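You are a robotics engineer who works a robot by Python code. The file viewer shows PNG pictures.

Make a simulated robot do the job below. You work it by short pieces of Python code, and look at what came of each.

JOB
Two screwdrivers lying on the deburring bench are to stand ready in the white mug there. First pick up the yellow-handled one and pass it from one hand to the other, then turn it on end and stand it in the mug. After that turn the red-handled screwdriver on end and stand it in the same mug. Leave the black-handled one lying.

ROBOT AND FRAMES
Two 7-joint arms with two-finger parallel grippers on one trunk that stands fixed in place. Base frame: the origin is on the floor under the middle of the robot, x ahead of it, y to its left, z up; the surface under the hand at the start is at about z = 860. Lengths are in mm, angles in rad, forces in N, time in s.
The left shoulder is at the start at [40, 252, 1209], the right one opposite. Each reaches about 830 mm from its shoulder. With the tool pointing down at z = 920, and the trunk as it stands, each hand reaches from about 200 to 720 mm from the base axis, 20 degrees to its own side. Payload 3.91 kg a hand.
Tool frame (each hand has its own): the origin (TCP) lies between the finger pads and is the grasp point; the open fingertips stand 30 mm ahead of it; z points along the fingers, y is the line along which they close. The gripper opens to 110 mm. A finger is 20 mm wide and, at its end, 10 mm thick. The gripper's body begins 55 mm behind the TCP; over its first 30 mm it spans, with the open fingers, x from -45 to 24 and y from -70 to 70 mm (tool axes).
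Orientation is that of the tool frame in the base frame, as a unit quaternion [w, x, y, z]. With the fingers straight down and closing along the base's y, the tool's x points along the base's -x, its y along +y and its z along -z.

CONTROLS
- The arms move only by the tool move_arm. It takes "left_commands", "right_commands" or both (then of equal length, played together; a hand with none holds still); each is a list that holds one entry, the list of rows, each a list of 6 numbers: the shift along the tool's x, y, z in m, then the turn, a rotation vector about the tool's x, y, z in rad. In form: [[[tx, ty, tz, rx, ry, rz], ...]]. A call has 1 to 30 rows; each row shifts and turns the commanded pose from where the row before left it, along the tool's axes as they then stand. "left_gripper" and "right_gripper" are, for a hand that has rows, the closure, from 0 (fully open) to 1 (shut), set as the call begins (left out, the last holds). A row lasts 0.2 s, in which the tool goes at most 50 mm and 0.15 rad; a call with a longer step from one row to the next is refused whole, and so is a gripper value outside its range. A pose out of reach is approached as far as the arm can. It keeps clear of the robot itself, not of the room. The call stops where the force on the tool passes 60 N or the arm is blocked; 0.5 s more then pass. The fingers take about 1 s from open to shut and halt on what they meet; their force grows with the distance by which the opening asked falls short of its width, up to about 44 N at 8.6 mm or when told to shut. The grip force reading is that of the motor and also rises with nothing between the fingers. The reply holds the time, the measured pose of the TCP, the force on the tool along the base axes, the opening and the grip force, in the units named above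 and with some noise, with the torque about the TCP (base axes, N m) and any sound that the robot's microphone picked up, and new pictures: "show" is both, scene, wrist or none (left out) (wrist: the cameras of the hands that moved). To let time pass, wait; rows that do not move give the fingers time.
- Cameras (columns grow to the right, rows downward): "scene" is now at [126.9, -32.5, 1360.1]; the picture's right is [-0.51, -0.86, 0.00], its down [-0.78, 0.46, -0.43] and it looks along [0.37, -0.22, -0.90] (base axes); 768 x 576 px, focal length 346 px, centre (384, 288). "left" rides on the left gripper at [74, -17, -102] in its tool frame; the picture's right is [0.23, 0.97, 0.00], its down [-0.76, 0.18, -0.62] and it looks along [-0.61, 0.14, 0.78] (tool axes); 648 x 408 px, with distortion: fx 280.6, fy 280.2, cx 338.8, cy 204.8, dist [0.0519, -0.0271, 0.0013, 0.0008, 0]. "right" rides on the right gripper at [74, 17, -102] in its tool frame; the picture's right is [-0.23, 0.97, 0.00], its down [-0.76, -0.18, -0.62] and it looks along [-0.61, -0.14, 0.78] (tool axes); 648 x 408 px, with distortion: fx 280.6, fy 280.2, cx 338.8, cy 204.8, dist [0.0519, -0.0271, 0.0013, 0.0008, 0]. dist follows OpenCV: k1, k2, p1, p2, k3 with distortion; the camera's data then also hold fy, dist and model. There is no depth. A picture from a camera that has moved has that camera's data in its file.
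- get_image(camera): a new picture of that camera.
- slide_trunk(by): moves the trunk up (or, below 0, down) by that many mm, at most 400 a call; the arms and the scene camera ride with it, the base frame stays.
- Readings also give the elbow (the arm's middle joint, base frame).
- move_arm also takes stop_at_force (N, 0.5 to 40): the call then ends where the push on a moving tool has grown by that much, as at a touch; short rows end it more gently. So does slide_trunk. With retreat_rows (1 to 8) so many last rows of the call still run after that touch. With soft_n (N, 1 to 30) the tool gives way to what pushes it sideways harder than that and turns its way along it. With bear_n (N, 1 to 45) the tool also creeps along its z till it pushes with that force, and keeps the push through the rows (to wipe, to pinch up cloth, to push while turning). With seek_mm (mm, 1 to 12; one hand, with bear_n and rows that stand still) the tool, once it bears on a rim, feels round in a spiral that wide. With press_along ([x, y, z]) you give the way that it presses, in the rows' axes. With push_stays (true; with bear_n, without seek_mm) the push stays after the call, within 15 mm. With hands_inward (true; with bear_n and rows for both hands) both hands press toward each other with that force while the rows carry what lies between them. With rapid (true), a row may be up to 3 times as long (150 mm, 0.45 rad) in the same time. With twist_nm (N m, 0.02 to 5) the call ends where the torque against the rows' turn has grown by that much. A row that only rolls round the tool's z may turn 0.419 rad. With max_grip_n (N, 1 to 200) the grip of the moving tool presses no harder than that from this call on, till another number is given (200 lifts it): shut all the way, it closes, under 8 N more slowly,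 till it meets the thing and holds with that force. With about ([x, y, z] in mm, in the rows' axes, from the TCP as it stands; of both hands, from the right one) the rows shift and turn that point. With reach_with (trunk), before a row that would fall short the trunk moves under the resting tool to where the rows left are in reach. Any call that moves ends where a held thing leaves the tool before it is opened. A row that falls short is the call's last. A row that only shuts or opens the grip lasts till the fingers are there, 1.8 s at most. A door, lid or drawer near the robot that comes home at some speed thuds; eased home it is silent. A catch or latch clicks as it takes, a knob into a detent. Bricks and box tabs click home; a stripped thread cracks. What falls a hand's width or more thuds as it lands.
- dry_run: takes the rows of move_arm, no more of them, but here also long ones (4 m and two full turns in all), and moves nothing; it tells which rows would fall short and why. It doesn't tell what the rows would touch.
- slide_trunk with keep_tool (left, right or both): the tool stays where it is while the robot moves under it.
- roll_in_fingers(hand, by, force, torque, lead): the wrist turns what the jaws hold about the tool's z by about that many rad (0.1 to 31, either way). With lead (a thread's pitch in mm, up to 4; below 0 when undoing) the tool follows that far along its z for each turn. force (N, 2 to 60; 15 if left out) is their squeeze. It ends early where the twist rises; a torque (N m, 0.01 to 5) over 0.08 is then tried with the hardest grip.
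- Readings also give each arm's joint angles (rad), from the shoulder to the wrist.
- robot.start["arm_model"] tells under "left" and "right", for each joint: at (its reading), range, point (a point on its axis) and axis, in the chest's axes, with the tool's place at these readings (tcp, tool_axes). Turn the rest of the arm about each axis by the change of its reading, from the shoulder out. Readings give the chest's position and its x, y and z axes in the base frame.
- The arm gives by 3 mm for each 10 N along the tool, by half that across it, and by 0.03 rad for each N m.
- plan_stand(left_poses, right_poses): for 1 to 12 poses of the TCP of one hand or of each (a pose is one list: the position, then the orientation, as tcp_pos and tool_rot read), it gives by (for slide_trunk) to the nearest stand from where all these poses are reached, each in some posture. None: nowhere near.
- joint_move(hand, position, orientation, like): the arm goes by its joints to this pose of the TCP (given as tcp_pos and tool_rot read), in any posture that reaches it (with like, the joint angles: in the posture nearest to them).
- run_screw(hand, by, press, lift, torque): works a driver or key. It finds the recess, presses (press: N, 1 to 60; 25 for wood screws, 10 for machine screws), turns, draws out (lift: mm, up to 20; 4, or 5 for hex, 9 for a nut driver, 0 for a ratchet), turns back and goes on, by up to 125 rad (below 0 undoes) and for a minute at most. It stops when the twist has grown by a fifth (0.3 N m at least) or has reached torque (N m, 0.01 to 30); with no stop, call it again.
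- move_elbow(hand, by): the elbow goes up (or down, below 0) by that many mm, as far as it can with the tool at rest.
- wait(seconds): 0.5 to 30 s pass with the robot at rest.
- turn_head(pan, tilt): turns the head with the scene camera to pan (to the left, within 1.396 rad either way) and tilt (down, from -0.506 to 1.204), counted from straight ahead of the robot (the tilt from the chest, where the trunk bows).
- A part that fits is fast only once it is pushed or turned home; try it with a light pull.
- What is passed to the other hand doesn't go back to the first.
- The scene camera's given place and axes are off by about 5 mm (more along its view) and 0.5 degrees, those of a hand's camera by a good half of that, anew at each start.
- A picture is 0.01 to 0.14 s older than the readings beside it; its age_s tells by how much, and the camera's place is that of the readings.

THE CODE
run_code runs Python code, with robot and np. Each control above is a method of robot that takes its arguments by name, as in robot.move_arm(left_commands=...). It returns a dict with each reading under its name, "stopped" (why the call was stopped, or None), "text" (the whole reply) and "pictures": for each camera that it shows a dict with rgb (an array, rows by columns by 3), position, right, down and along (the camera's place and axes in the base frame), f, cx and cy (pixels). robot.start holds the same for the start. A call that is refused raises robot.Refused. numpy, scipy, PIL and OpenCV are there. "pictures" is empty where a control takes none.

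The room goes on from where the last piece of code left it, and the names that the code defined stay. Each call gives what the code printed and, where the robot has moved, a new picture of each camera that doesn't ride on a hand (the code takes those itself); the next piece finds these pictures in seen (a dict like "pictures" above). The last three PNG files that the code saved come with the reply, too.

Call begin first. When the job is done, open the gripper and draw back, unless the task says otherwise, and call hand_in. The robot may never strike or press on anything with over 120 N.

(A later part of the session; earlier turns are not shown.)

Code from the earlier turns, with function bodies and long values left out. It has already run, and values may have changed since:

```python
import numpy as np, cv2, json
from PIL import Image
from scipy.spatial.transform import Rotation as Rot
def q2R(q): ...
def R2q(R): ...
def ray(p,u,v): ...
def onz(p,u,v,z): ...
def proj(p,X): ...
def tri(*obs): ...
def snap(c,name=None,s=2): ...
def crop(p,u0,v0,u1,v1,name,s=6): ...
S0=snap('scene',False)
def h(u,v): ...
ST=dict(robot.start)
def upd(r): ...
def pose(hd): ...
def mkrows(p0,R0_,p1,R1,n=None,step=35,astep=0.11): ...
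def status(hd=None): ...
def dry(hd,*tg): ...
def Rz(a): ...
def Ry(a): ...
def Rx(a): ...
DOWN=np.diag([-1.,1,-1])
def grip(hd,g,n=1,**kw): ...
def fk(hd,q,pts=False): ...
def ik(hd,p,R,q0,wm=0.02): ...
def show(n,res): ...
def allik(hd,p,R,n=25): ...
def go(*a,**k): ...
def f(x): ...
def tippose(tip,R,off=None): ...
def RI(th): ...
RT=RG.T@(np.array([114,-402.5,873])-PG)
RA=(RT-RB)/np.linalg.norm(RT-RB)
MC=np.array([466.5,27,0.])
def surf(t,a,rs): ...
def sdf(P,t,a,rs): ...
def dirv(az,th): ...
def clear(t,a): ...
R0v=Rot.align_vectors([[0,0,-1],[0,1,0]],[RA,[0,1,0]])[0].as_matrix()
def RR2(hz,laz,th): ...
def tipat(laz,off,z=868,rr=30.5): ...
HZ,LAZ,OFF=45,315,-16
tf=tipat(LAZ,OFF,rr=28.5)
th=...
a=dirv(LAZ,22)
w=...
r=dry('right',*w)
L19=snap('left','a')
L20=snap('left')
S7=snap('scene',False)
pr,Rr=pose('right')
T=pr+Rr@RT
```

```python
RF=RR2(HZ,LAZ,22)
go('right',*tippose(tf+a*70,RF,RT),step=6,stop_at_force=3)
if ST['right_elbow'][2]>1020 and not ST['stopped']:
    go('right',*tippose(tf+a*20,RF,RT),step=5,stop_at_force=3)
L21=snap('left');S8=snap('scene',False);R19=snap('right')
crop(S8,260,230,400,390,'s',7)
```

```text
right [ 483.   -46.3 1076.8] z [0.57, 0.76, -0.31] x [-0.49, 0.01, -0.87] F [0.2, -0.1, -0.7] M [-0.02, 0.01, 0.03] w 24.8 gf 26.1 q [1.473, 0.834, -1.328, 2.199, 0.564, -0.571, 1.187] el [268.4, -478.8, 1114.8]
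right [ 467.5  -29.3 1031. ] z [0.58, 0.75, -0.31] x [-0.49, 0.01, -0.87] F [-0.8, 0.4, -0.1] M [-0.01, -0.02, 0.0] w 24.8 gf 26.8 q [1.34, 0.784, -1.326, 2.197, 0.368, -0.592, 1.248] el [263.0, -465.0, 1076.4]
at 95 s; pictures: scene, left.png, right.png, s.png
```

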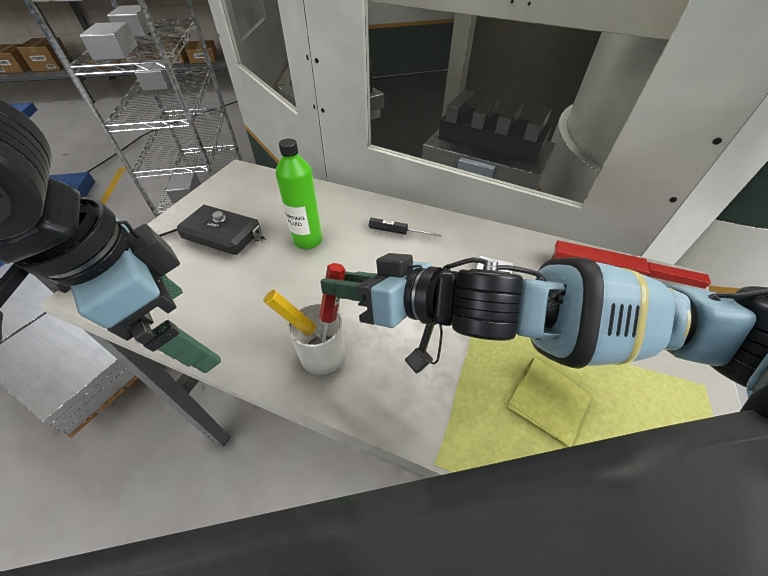

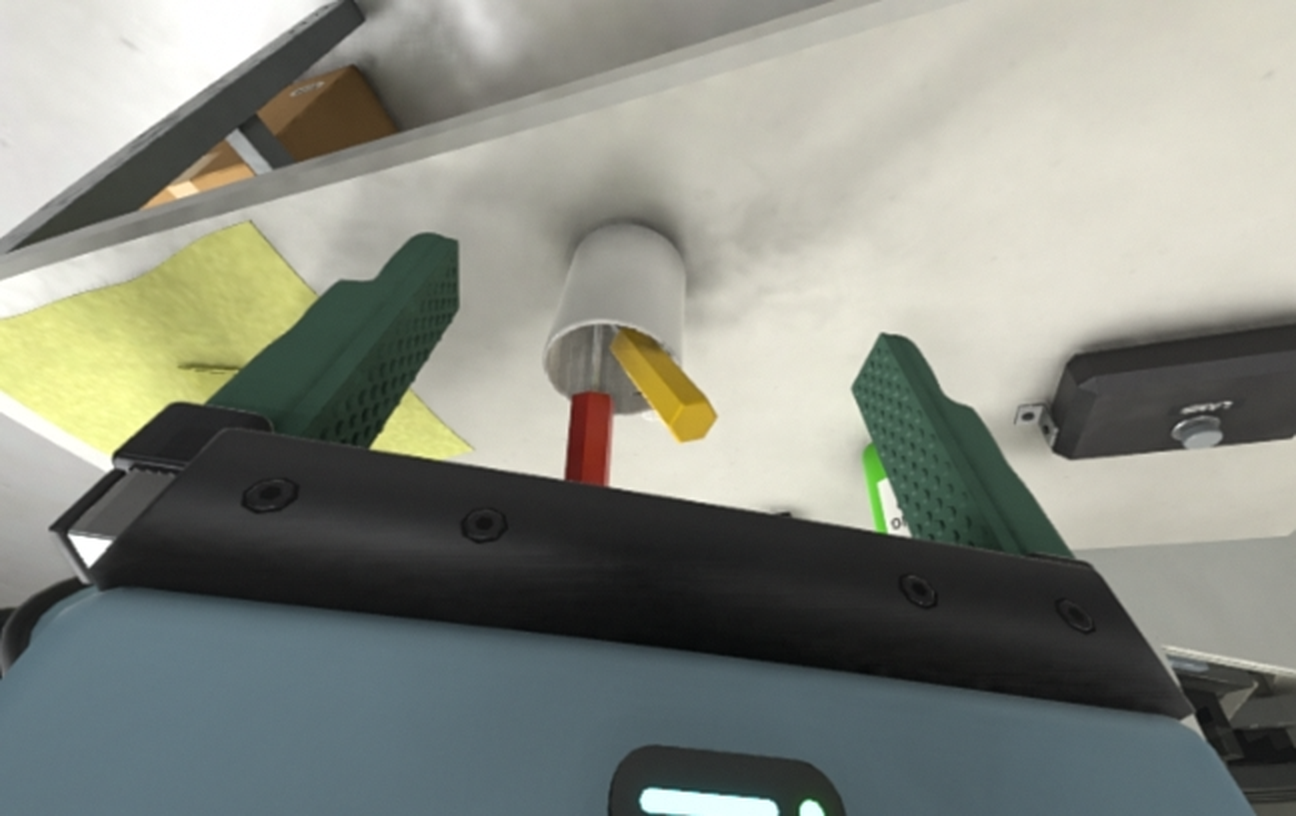

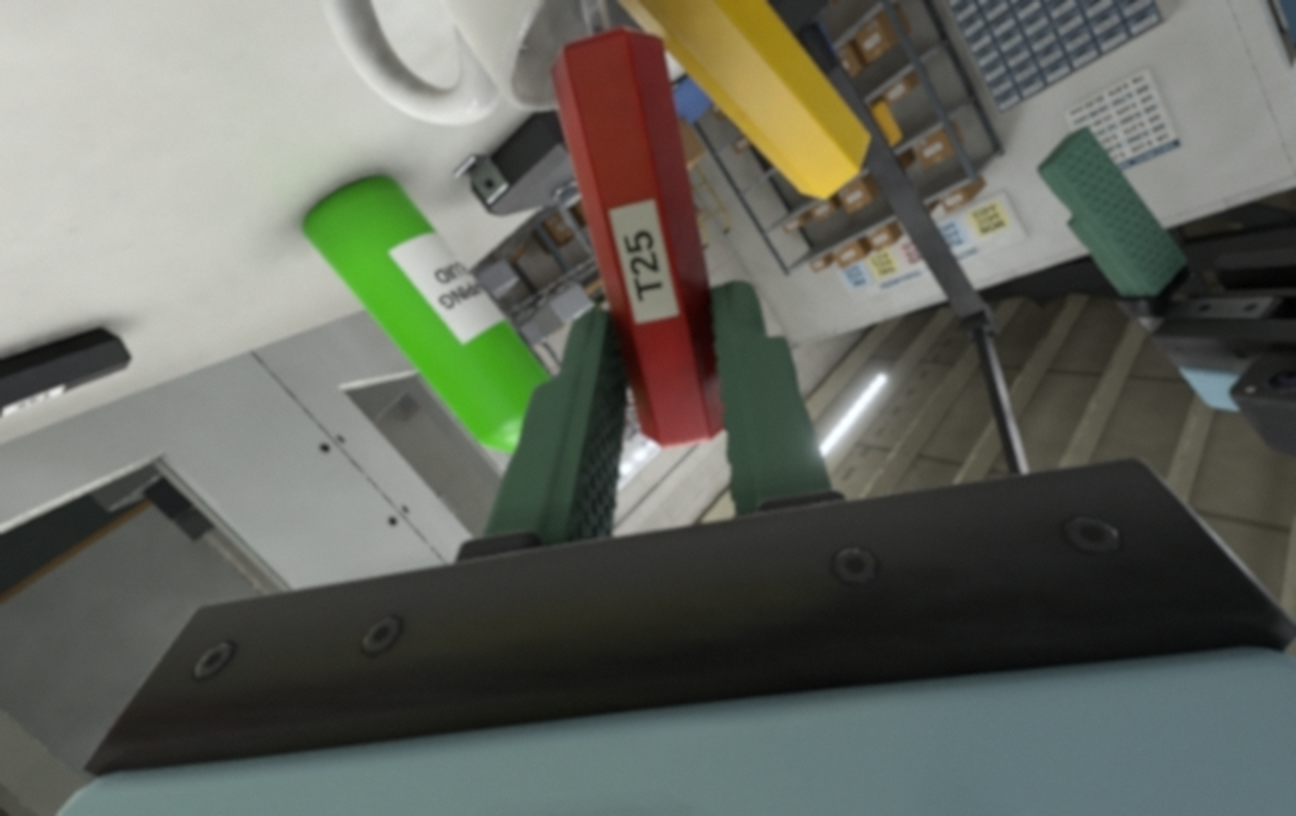

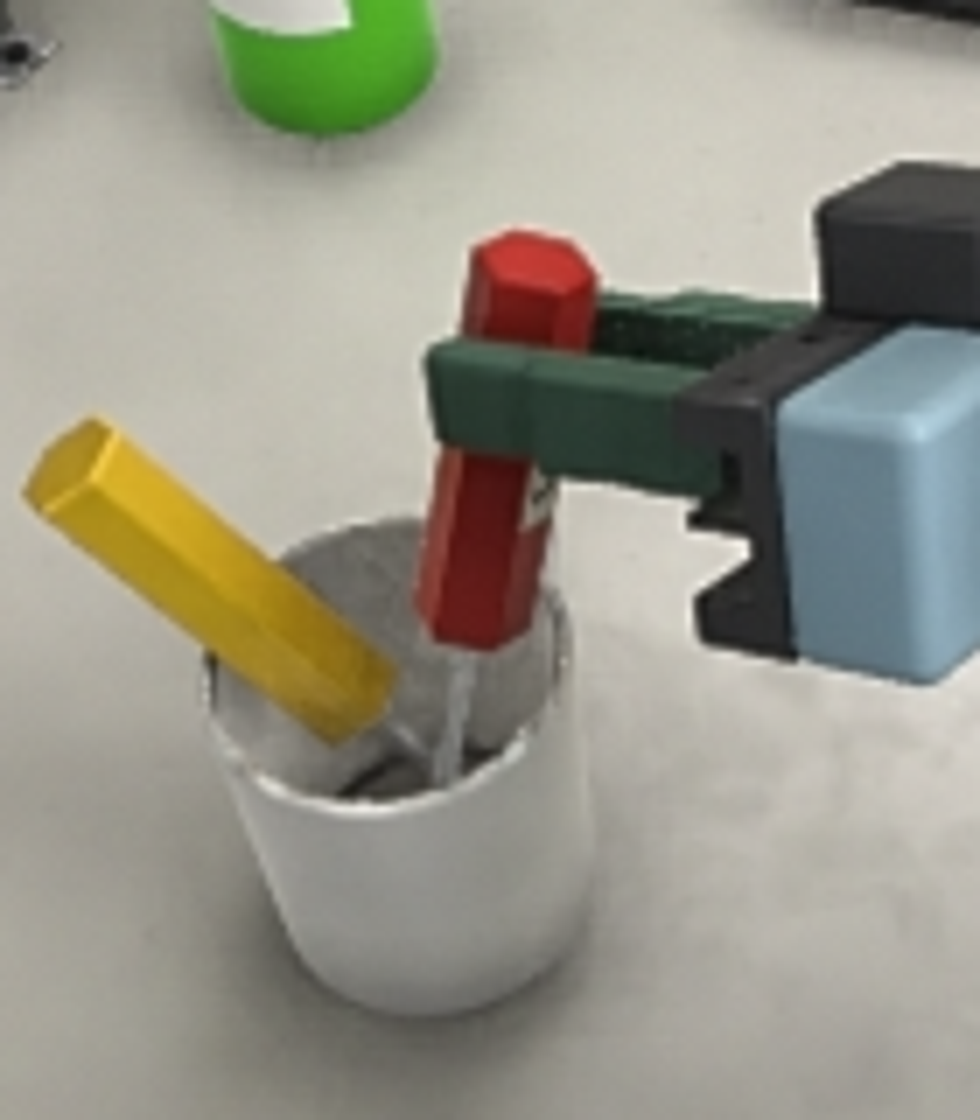

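```python
RF=RR2(HZ,LAZ,23)
go('right',*tippose(tf+a*8,RF,RT),step=3,stop_at_force=2.5)
if not ST['stopped']:
    go('right',*tippose(tf-a*6,RF,RT),step=1.2,stop_at_force=2.2)
r=upd(robot.wait(seconds=0.6));status('right')
pr,Rr=pose('right');print('tip',pr+Rr@RT,clear(pr+Rr@RT,-Rr@RA))
L22=snap('left');S9=snap('scene',False);R20=snap('right')
crop(S9,260,230,400,390,'s',7)
```

```text
right [ 467.4  -27.7 1018.2] z [0.57, 0.75, -0.32] x [-0.5, 0.01, -0.86] F [0.1, 0.4, -0.7] M [0.0, 0.01, -0.01] w 24.8 gf 26.4 q [1.316, 0.777, -1.33, 2.182, 0.36, -0.578, 1.248] el [260.0, -464.1, 1066.0]
STOPPED stopped in row 11 (right hand): the force on the tool changed by as much as was asked; the commanded pose now lies on the row's line, as far along as the tool got
right [ 464.7  -25.9 1009.5] z [0.56, 0.76, -0.31] x [-0.5, 0.02, -0.86] F [-0.7, 0.2, 0.6] M [0.12, 0.05, -0.03] w 24.8 gf 26.7 q [1.285, 0.771, -1.326, 2.169, 0.333, -0.55, 1.244] el [257.7, -462.3, 1060.5]
  ERR 4.4 0.008 ow a turn about the tool's z of: [3.142, -5.934]
trunk travel left (down, up): [-460.0, 54.0]
chest position: [23.7, 0.6, 1209.6]
chest axes: [[0.9456, 0.0, -0.3253], [0.0, 1.0, 0.0], [0.3253, 0.0, 0.9456]]
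head pan, tilt: [-0.201, 0.85]
stopped in row 11 (right hand): the force on the tool changed by as much as was asked; the commanded pose now lies on the row's line, as far along as the tool got
   >> stopped in row 11 (right hand): the force on the tool changed by as much as was asked; the commanded pose now lies on the row's line, as far along as the tool got
right [ 464.8  -25.9 1009.5] z [0.57, 0.76, -0.31] x [-0.5, 0.02, -0.86] F [-0.7, -0.8, 0.6] M [0.04, 0.04, 0.0] w 24.8 gf 26.6 q [1.285, 0.771, -1.326, 2.169, 0.335, -0.552, 1.243] el [257.2, -463.9, 1061.1]
tip [437.9  33.6 866.8] (np.float64(3.6), np.float64(3.2), np.float64(2.0))
at 100 s; pictures: scene, left.png, right.png, s.png
```

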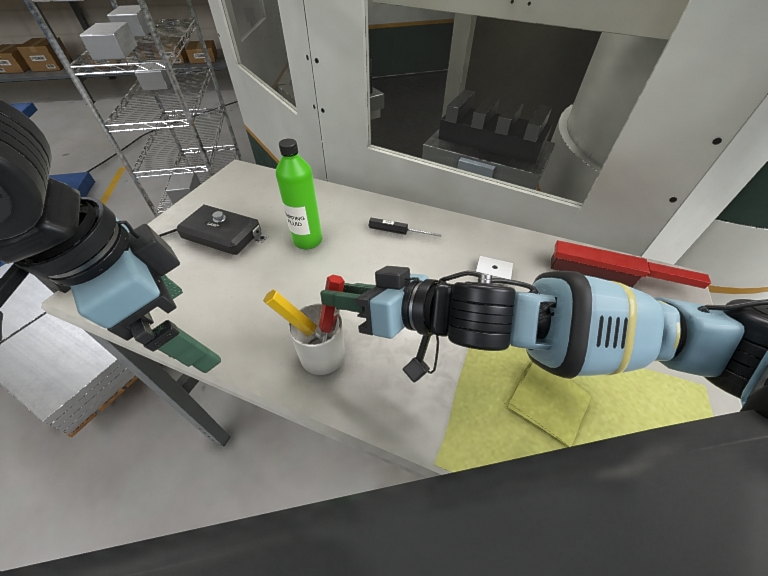

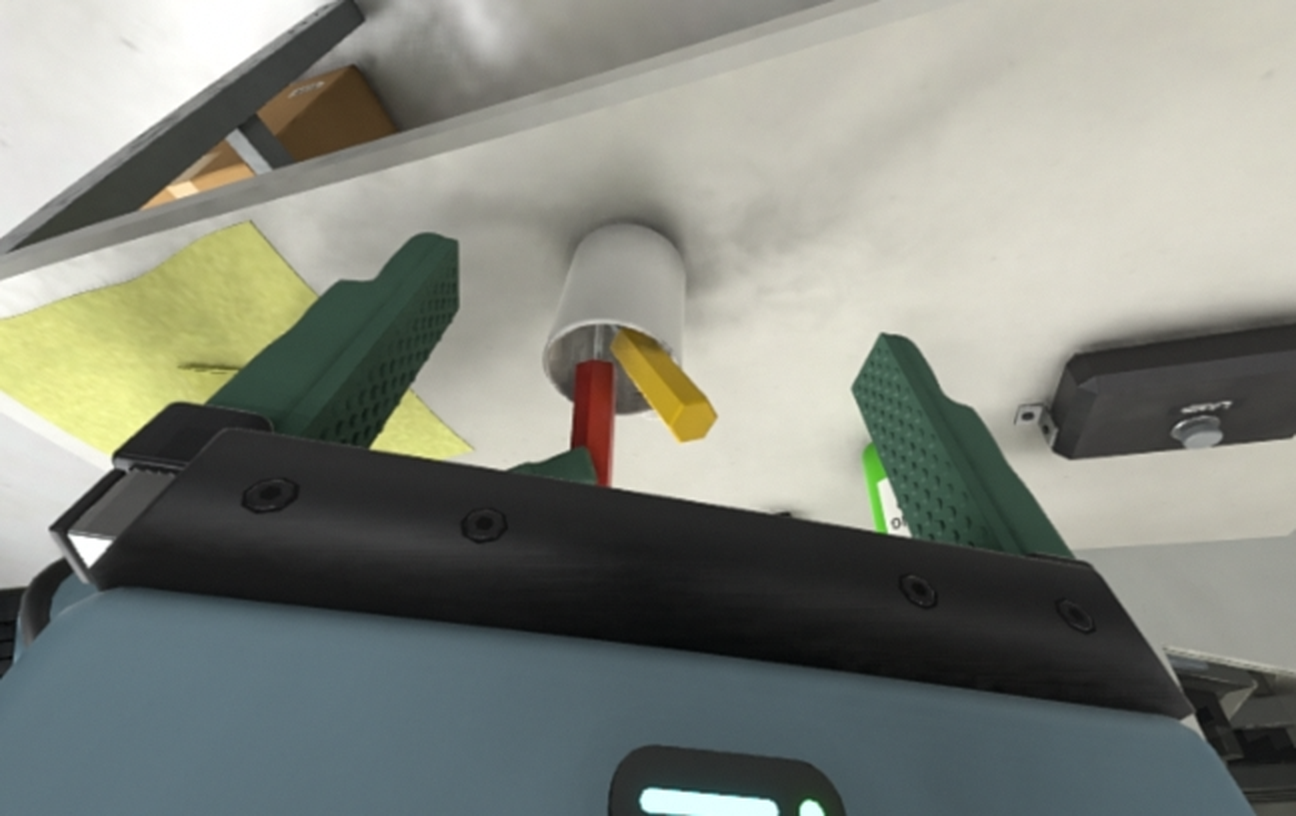

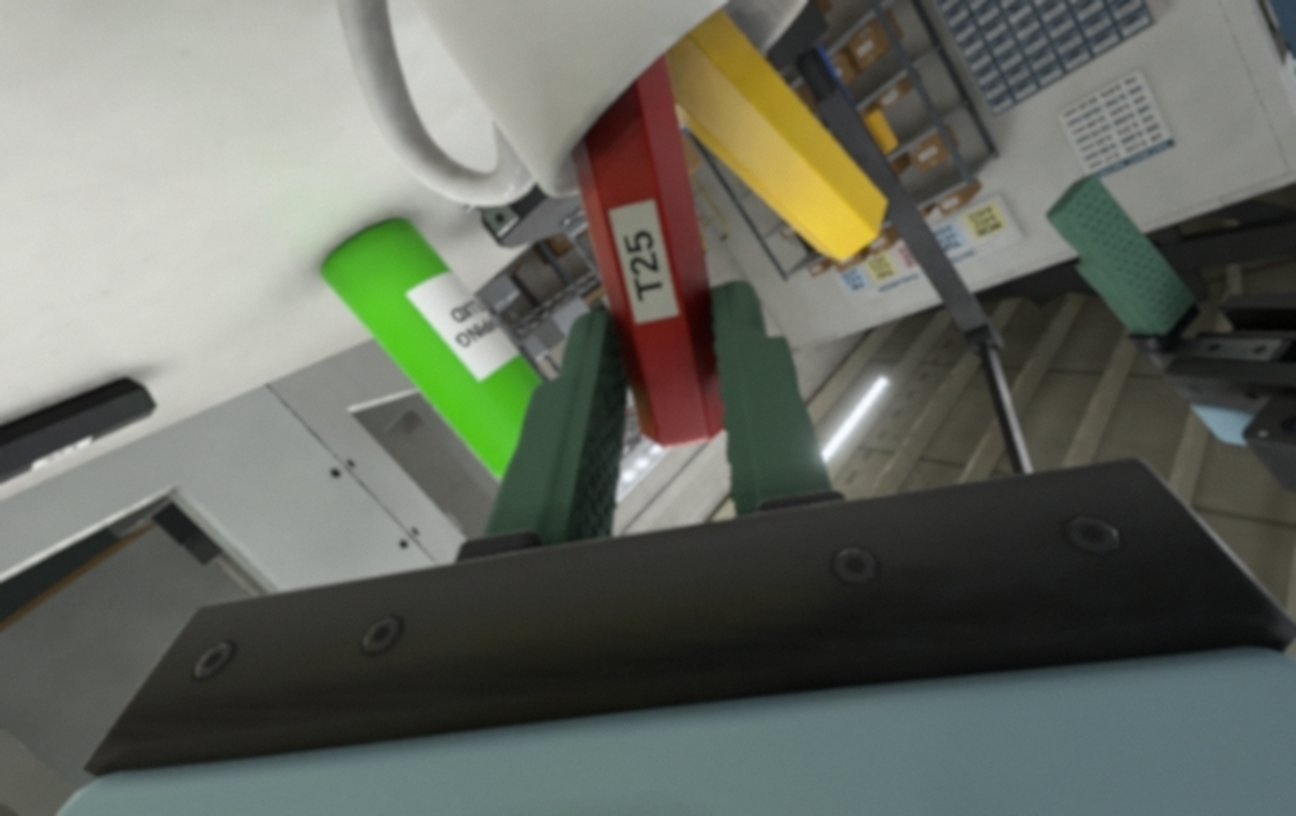

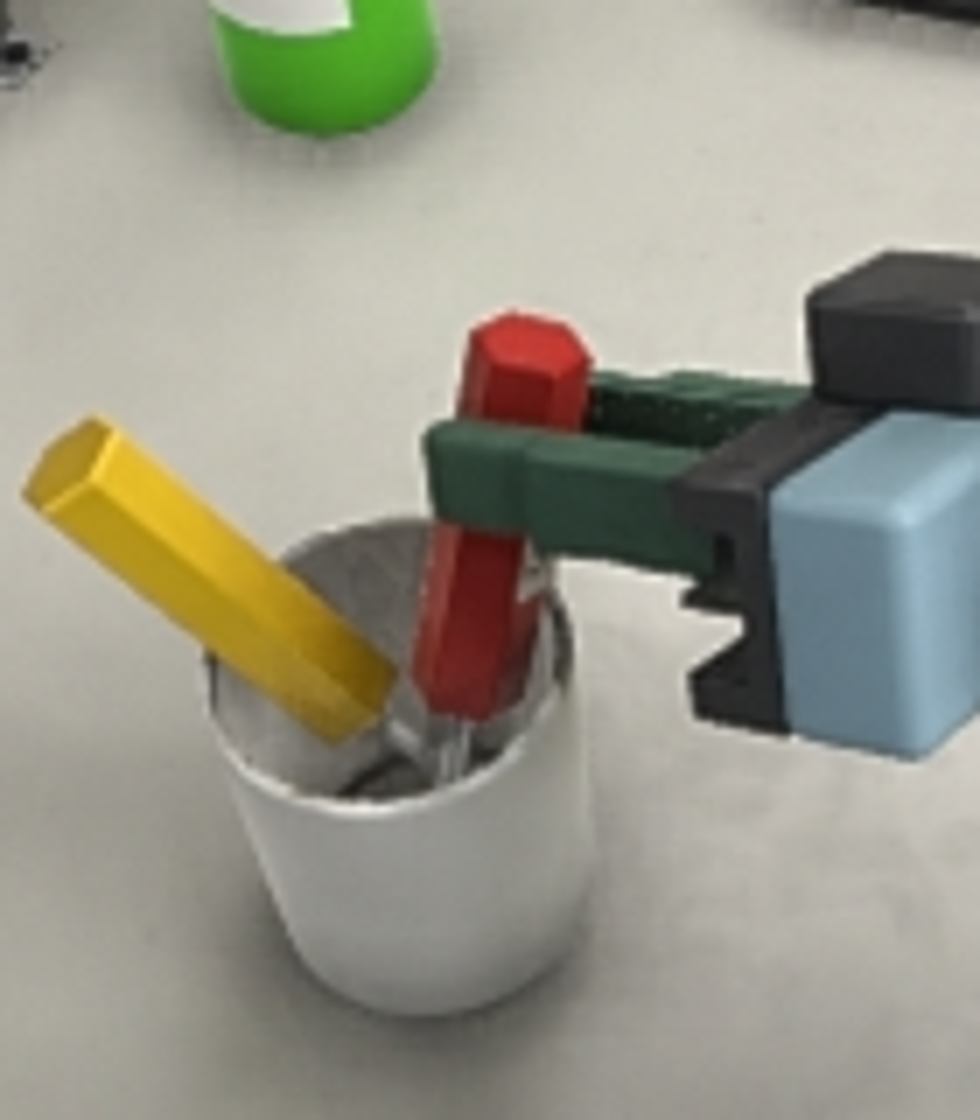

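```python
for gv in (0.73,0.67,0.6,0.45):
    grip('right',gv,n=3)
r=upd(robot.wait(seconds=1.5));print(r['text'][-150:])
L23=snap('left');S10=snap('scene',False);R21=snap('right')
crop(S10,260,230,400,390,'s',7)
```

```text
right [ 464.8  -26.  1009.5] z [0.57, 0.76, -0.31] x [-0.5, 0.02, -0.86] F [-1.0, -0.3, 0.2] M [0.03, 0.01, 0.0] w 29.5 gf 0.4 q [1.285, 0.771, -1.326, 2.169, 0.335, -0.552, 1.243] el [257.2, -463.9, 1061.1]
right [ 464.9  -26.  1009.5] z [0.57, 0.76, -0.31] x [-0.5, 0.02, -0.86] F [-0.3, -0.2, -0.3] M [0.01, -0.01, -0.01] w 36.8 gf 0.9 q [1.285, 0.771, -1.326, 2.168, 0.335, -0.552, 1.243] el [257.2, -463.9, 1061.1]
right [ 464.9  -26.  1009.5] z [0.57, 0.76, -0.31] x [-0.5, 0.02, -0.86] F [1.0, -0.2, -0.2] M [-0.02, 0.02, 0.0] w 43.8 gf 0.1 q [1.285, 0.771, -1.326, 2.168, 0.335, -0.552, 1.243] el [257.2, -463.9, 1061.1]
right [ 464.8  -26.  1009.5] z [0.57, 0.76, -0.31] x [-0.5, 0.02, -0.86] F [-1.1, 1.0, -0.8] M [-0.04, 0.01, -0.05] w 60.6 gf 0.1 q [1.285, 0.771, -1.326, 2.168, 0.335, -0.552, 1.243] el [257.2, -463.9, 1061.1]
 54.0]
chest position: [23.8, 0.6, 1209.6]
chest axes: [[0.9456, 0.0, -0.3254], [0.0, 1.0, 0.0], [0.3254, 0.0, 0.9456]]
head pan, tilt: [-0.201, 0.85]
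at 105 s; pictures: scene, left.png, right.png, s.png
```

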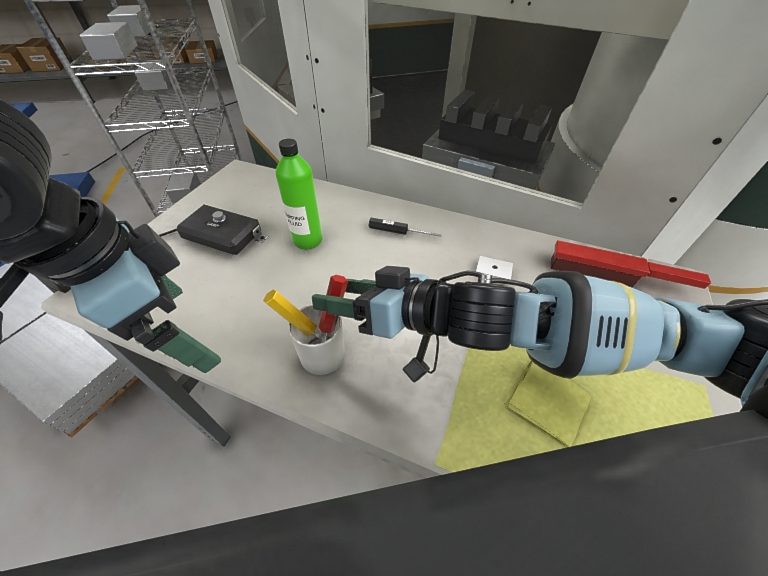

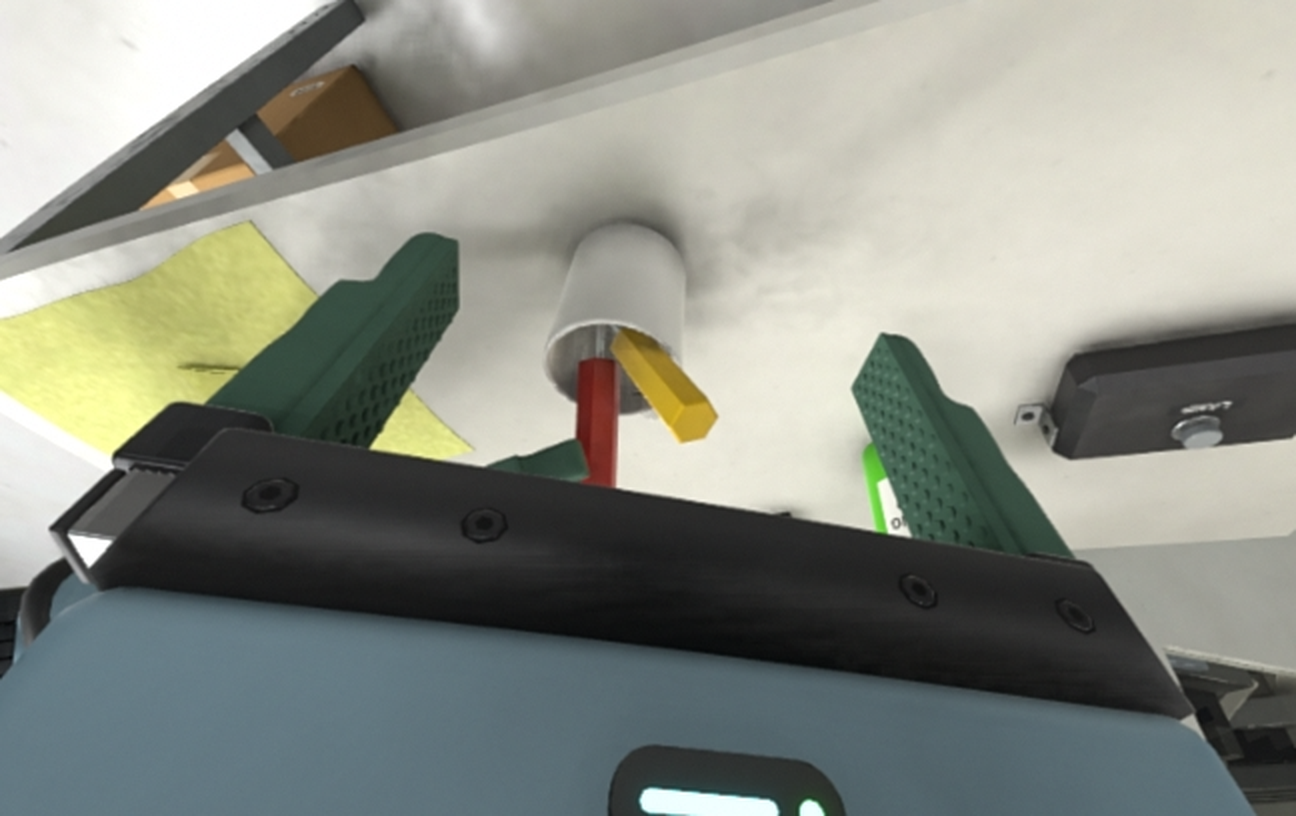

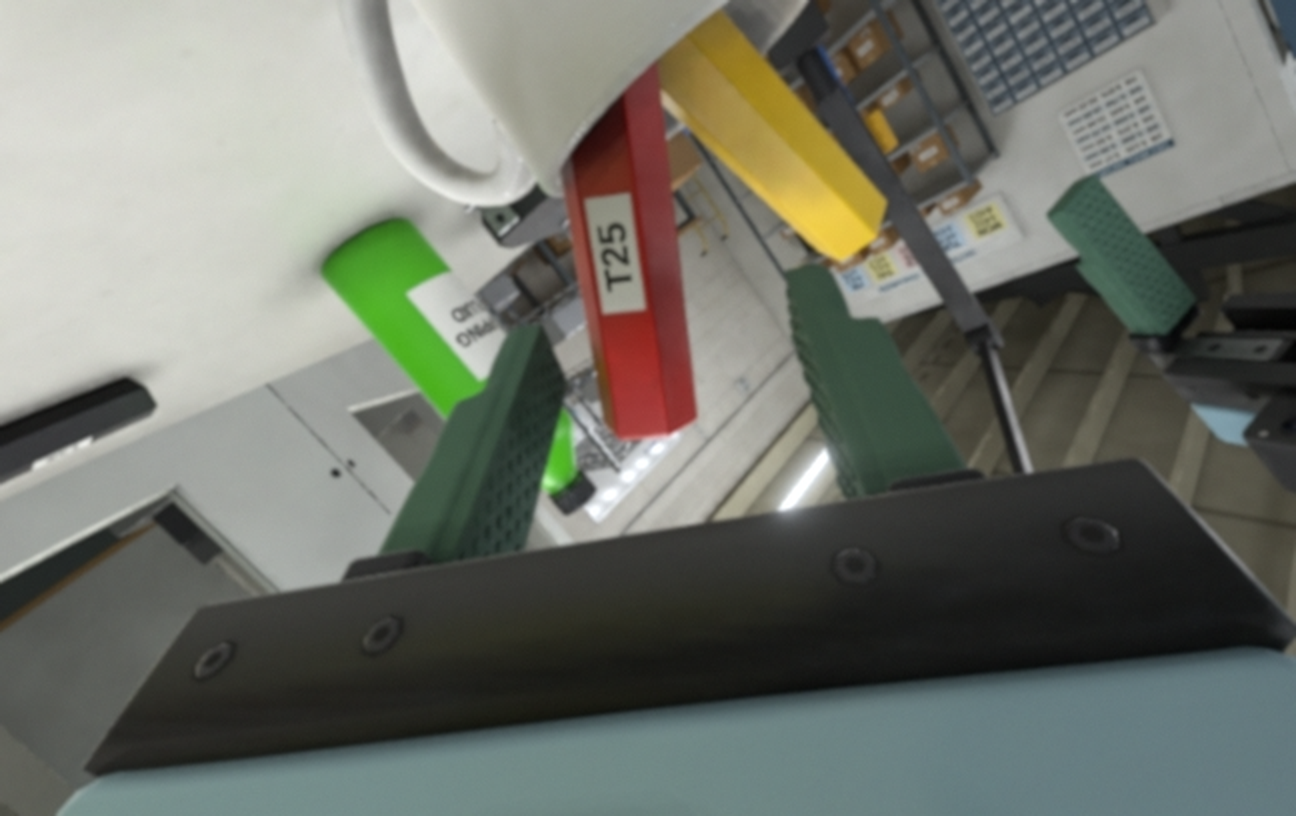

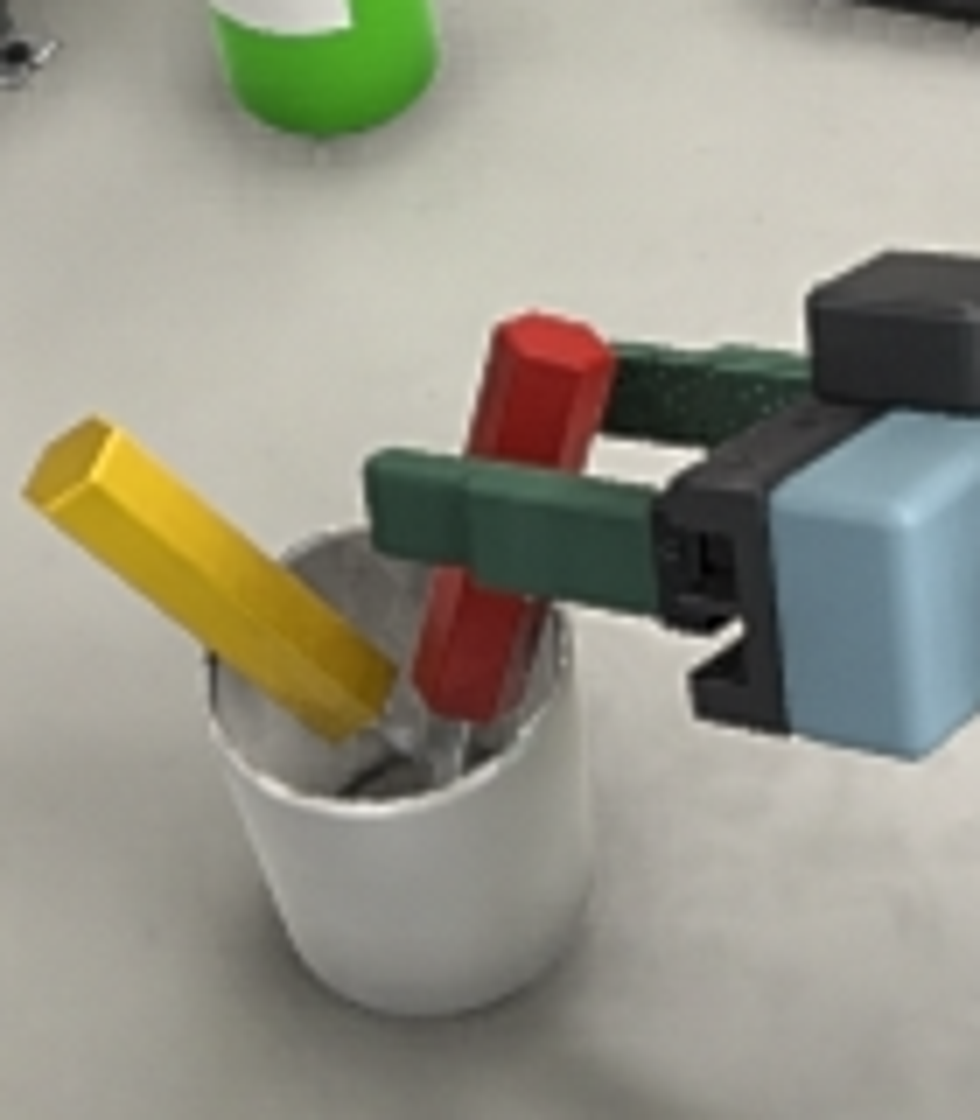

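```python
pr,Rr=pose('right')
go('right',pr-Rr[:,2]*60,Rr,step=8,stop_at_force=3)
w=[(np.array([420,-120,1120.]),Rz(50)@Ry(-35)@DOWN),(np.array([440,-50,1120.]),Rz(45)@Ry(-3)@DOWN)]
r=dry('right',*w)
go('right',*w[0],step=20,astep=0.08,grip=0.0)
go('left',[385,240,1060],Rz(-65)@Ry(-30)@DOWN,step=22,astep=0.08)
go('right',*w[1],step=20,astep=0.08)
R22=snap('right');L24=snap('left');S11=snap('scene',False)
crop(S11,260,230,400,390,'s',7)
```

```text
right [ 431.6  -70.5 1027.9] z [0.57, 0.76, -0.31] x [-0.5, 0.02, -0.86] F [-0.8, 0.0, 0.1] M [0.0, -0.02, 0.05] w 60.6 gf 0.0 q [1.264, 0.955, -1.292, 2.335, 0.368, -0.536, 1.248] el [220.1, -506.3, 1082.6]
every row is in reach
right [ 421.  -121.7 1120.4] z [0.37, 0.44, -0.82] x [-0.53, -0.63, -0.57] F [0.3, -0.5, -0.8] M [-0.02, 0.01, 0.0] w 109.8 gf 0.0 q [2.049, 0.922, -1.466, 2.292, 1.47, -1.148, 0.562] el [263.5, -497.6, 1234.9]
left [ 386.   239.2 1060.6] z [0.21, -0.45, -0.87] x [-0.36, 0.79, -0.5] F [-0.2, -0.1, -0.8] M [-0.01, 0.01, -0.04] w 110.1 gf 0.1 q [1.915, 1.316, -1.539, 2.307, 1.696, -1.091, -0.164] el [153.4, 567.4, 1211.8]
right [ 440.3  -50.5 1120.3] z [0.04, 0.04, -1.0] x [-0.71, -0.71, -0.05] F [-0.1, 0.8, -0.2] M [0.01, -0.02, 0.03] w 109.8 gf 0.0 q [2.135, 0.398, -1.564, 1.78, 1.785, -1.58, 0.604] el [347.6, -353.8, 1286.3]
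at 114 s; pictures: scene, right.png, left.png, s.png
```

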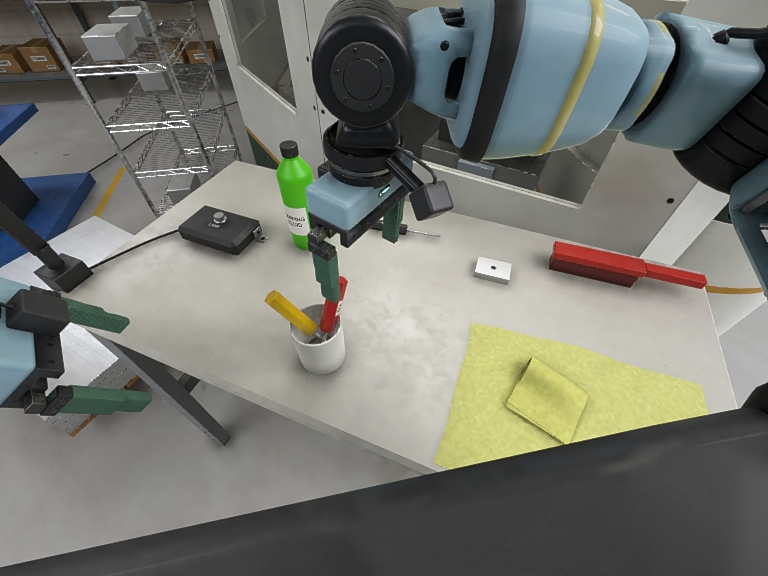

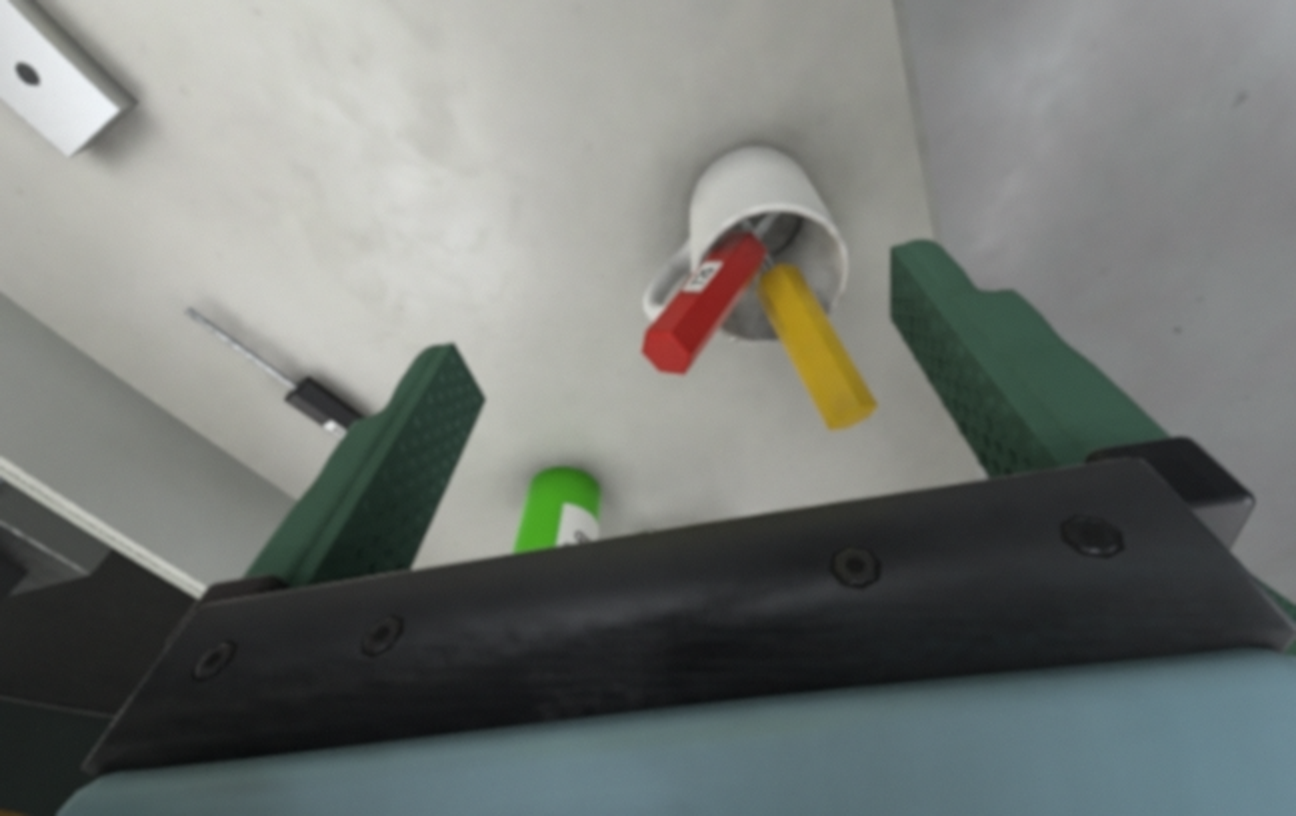

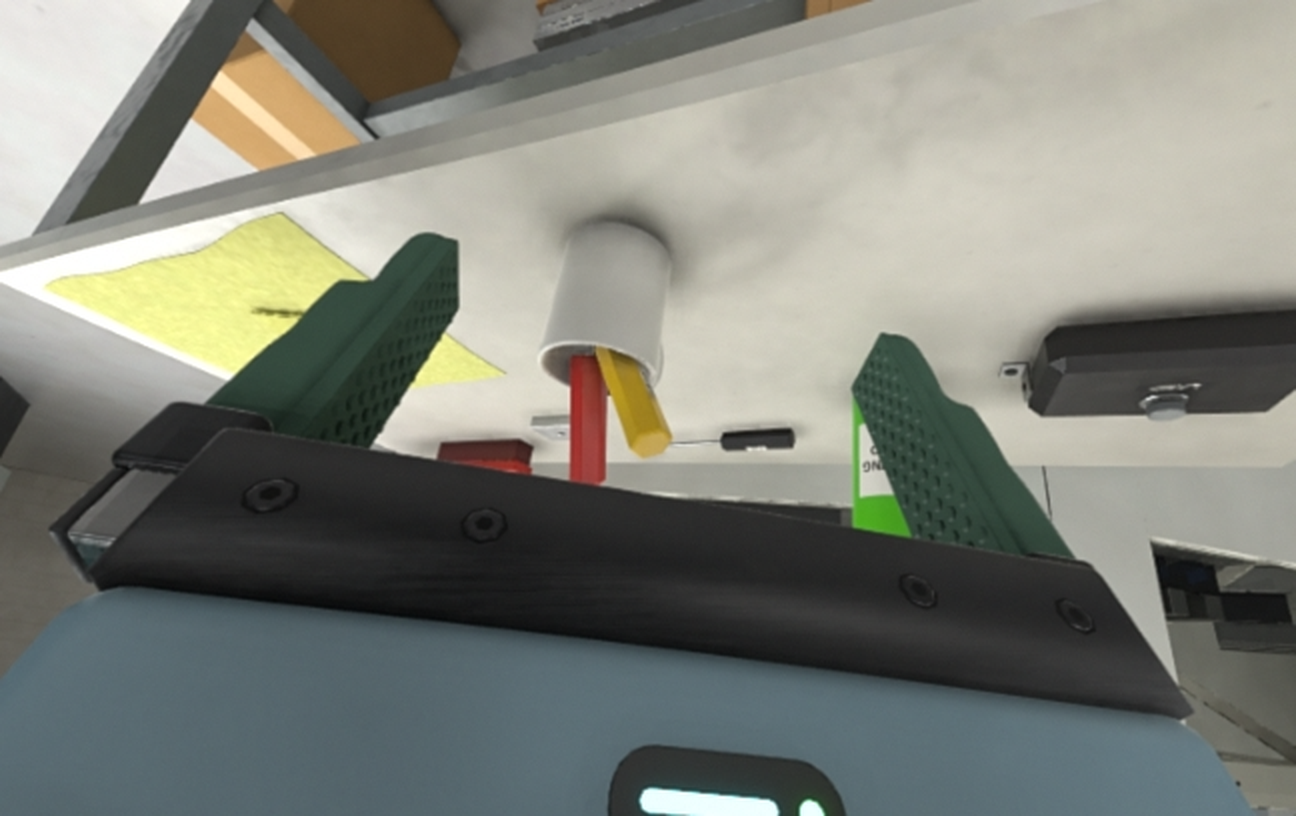

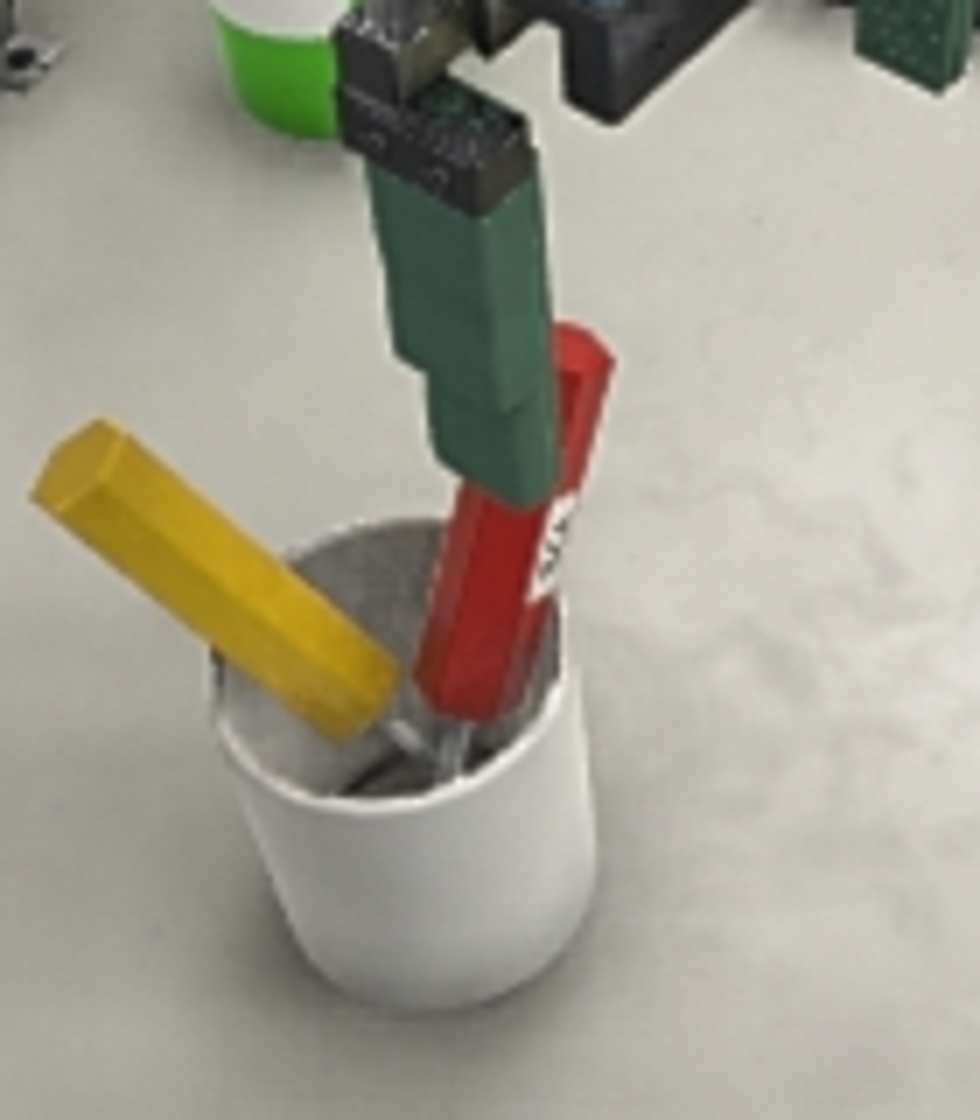

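```python
go('right',[400,-270,1150],Rz(10)@Ry(-5)@DOWN,step=25,astep=0.09)
A=snap('scene',False);LA=snap('left',False)
r=upd(robot.wait(seconds=10));print(r['text'][-160:])
B=snap('scene',False);LB=snap('left',False)
def cen(p,col,box):
    im=p['rgb'][box[1]:box[3],box[0]:box[2]].astype(int);R_,G_,B_=im[...,0],im[...,1],im[...,2]
    m=((R_>G_+50)&(G_<B_+25)) if col=='r' else ((G_>B_+50)&(R_>G_+10))
    y,x=np.nonzero(m);return round(x.mean()+box[0],2),round(y.mean()+box[1],2),len(x)
for p in (A,B): print(cen(p,'r',(255,260,380,380)),cen(p,'y',(255,260,380,380)))
for p in (LA,LB): print(cen(p,'r',(275,160,345,245)),cen(p,'y',(275,160,345,245)))
crop(B,240,230,400,390,'a',6)
r=upd(robot.turn_head(pan=-0.529,tilt=1.127));E=r['pictures']['scene']
Image.fromarray(np.hstack([S0['rgb'][:340],E['rgb'][:340]])).save('b.png');status()
```

```text
right [ 399.8 -268.2 1149.7] z [0.09, 0.02, -1.0] x [-0.98, -0.17, -0.09] F [-0.6, 0.4, -0.2] M [0.02, 0.06, 0.01] w 109.8 gf 0.0 q [2.264, 1.052, -1.583, 2.121, 1.822, -1.681, 0.911] el [215.0, -523.1, 1280.5]
 [-465.0, 50.0]
chest position: [20.1, -0.7, 1215.0]
chest axes: [[0.9498, 0.0, -0.3129], [0.0, 1.0, 0.0], [0.3129, 0.0, 0.9498]]
head pan, tilt: [-0.201, 0.85]
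(np.float64(332.32), np.float64(302.12), 835) (np.float64(290.06), np.float64(311.94), 896)
(np.float64(332.39), np.float64(302.33), 836) (np.float64(290.21), np.float64(312.0), 896)
(np.float64(293.33), np.float64(210.99), 1066) (np.float64(316.91), np.float64(202.38), 1027)
(np.float64(293.23), np.float64(210.87), 1071) (np.float64(316.87), np.float64(202.59), 1027)
left [ 386.4  239.1 1060.5] z [0.21, -0.45, -0.87] x [-0.37, 0.79, -0.5] F [0.7, -0.7, 0.0] M [-0.01, -0.01, 0.0] w 110.1 gf 0.1 q [1.915, 1.312, -1.539, 2.306, 1.695, -1.093, -0.161] el [156.6, 567.9, 1211.2]
right [ 400.  -267.9 1149.4] z [0.09, 0.02, -1.0] x [-0.98, -0.17, -0.09] F [0.6, -0.3, -0.4] M [-0.01, -0.02, -0.03] w 109.8 gf 0.1 q [2.262, 1.051, -1.583, 2.119, 1.822, -1.681, 0.909] el [215.0, -523.1, 1280.5]
at 127 s; pictures: scene, a.png, b.png
```

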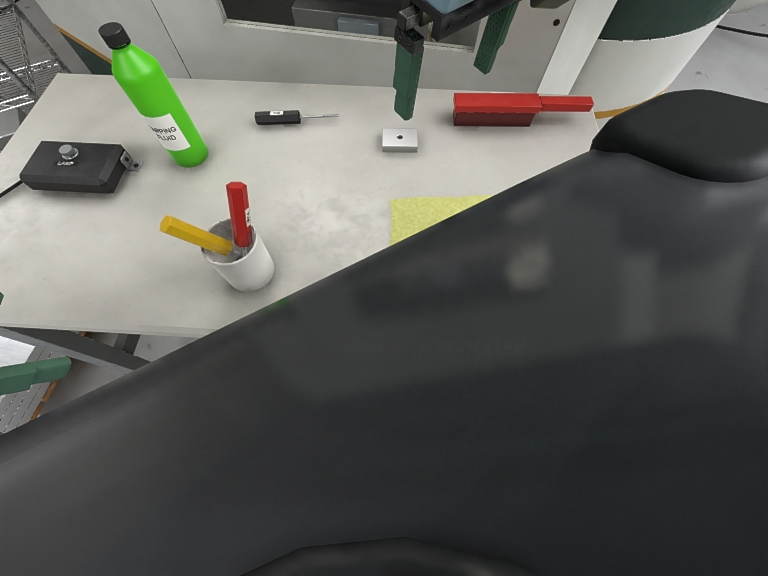

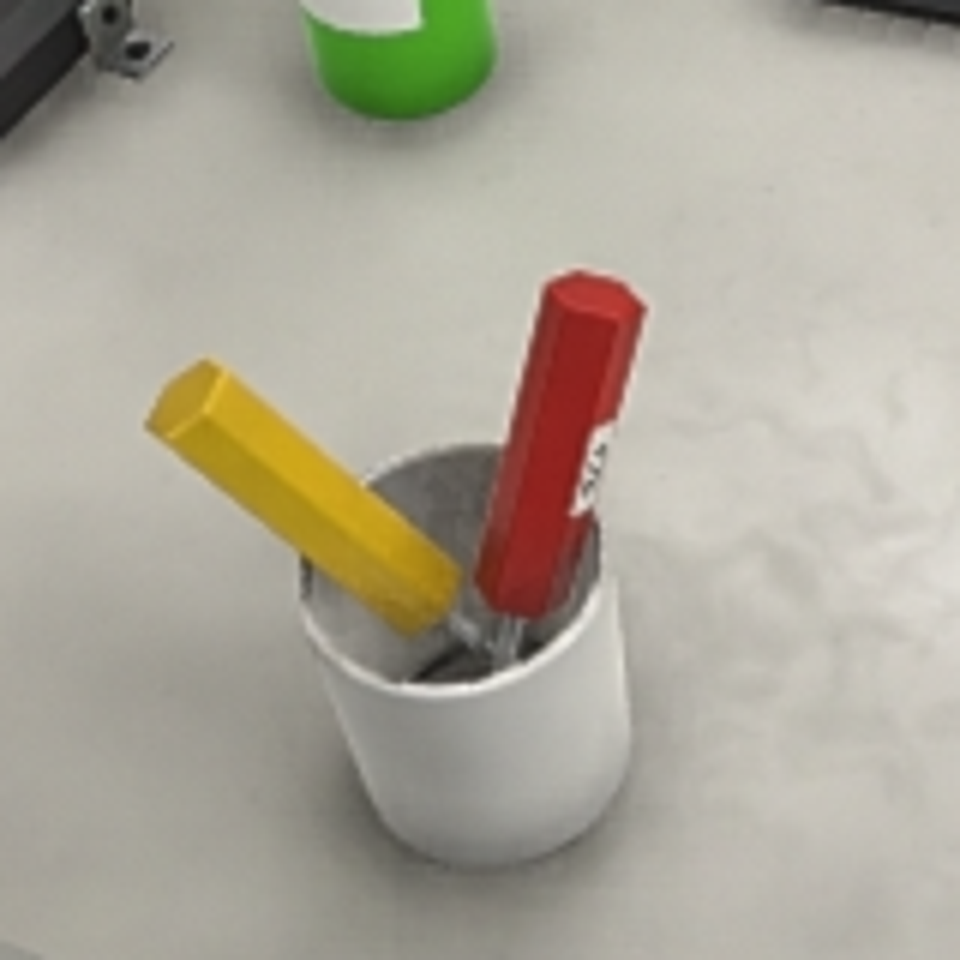

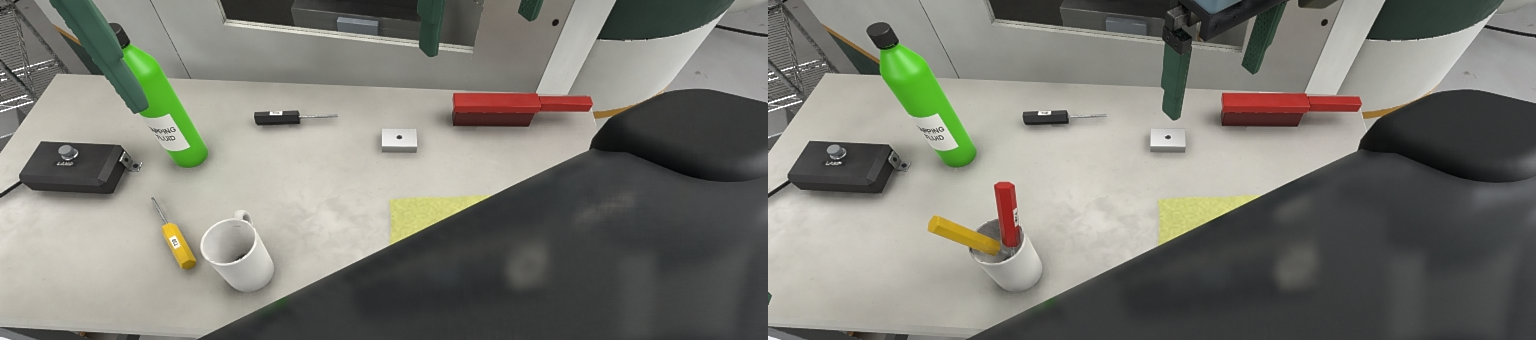

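Request:
hand_in()

```text
Handed in.
```

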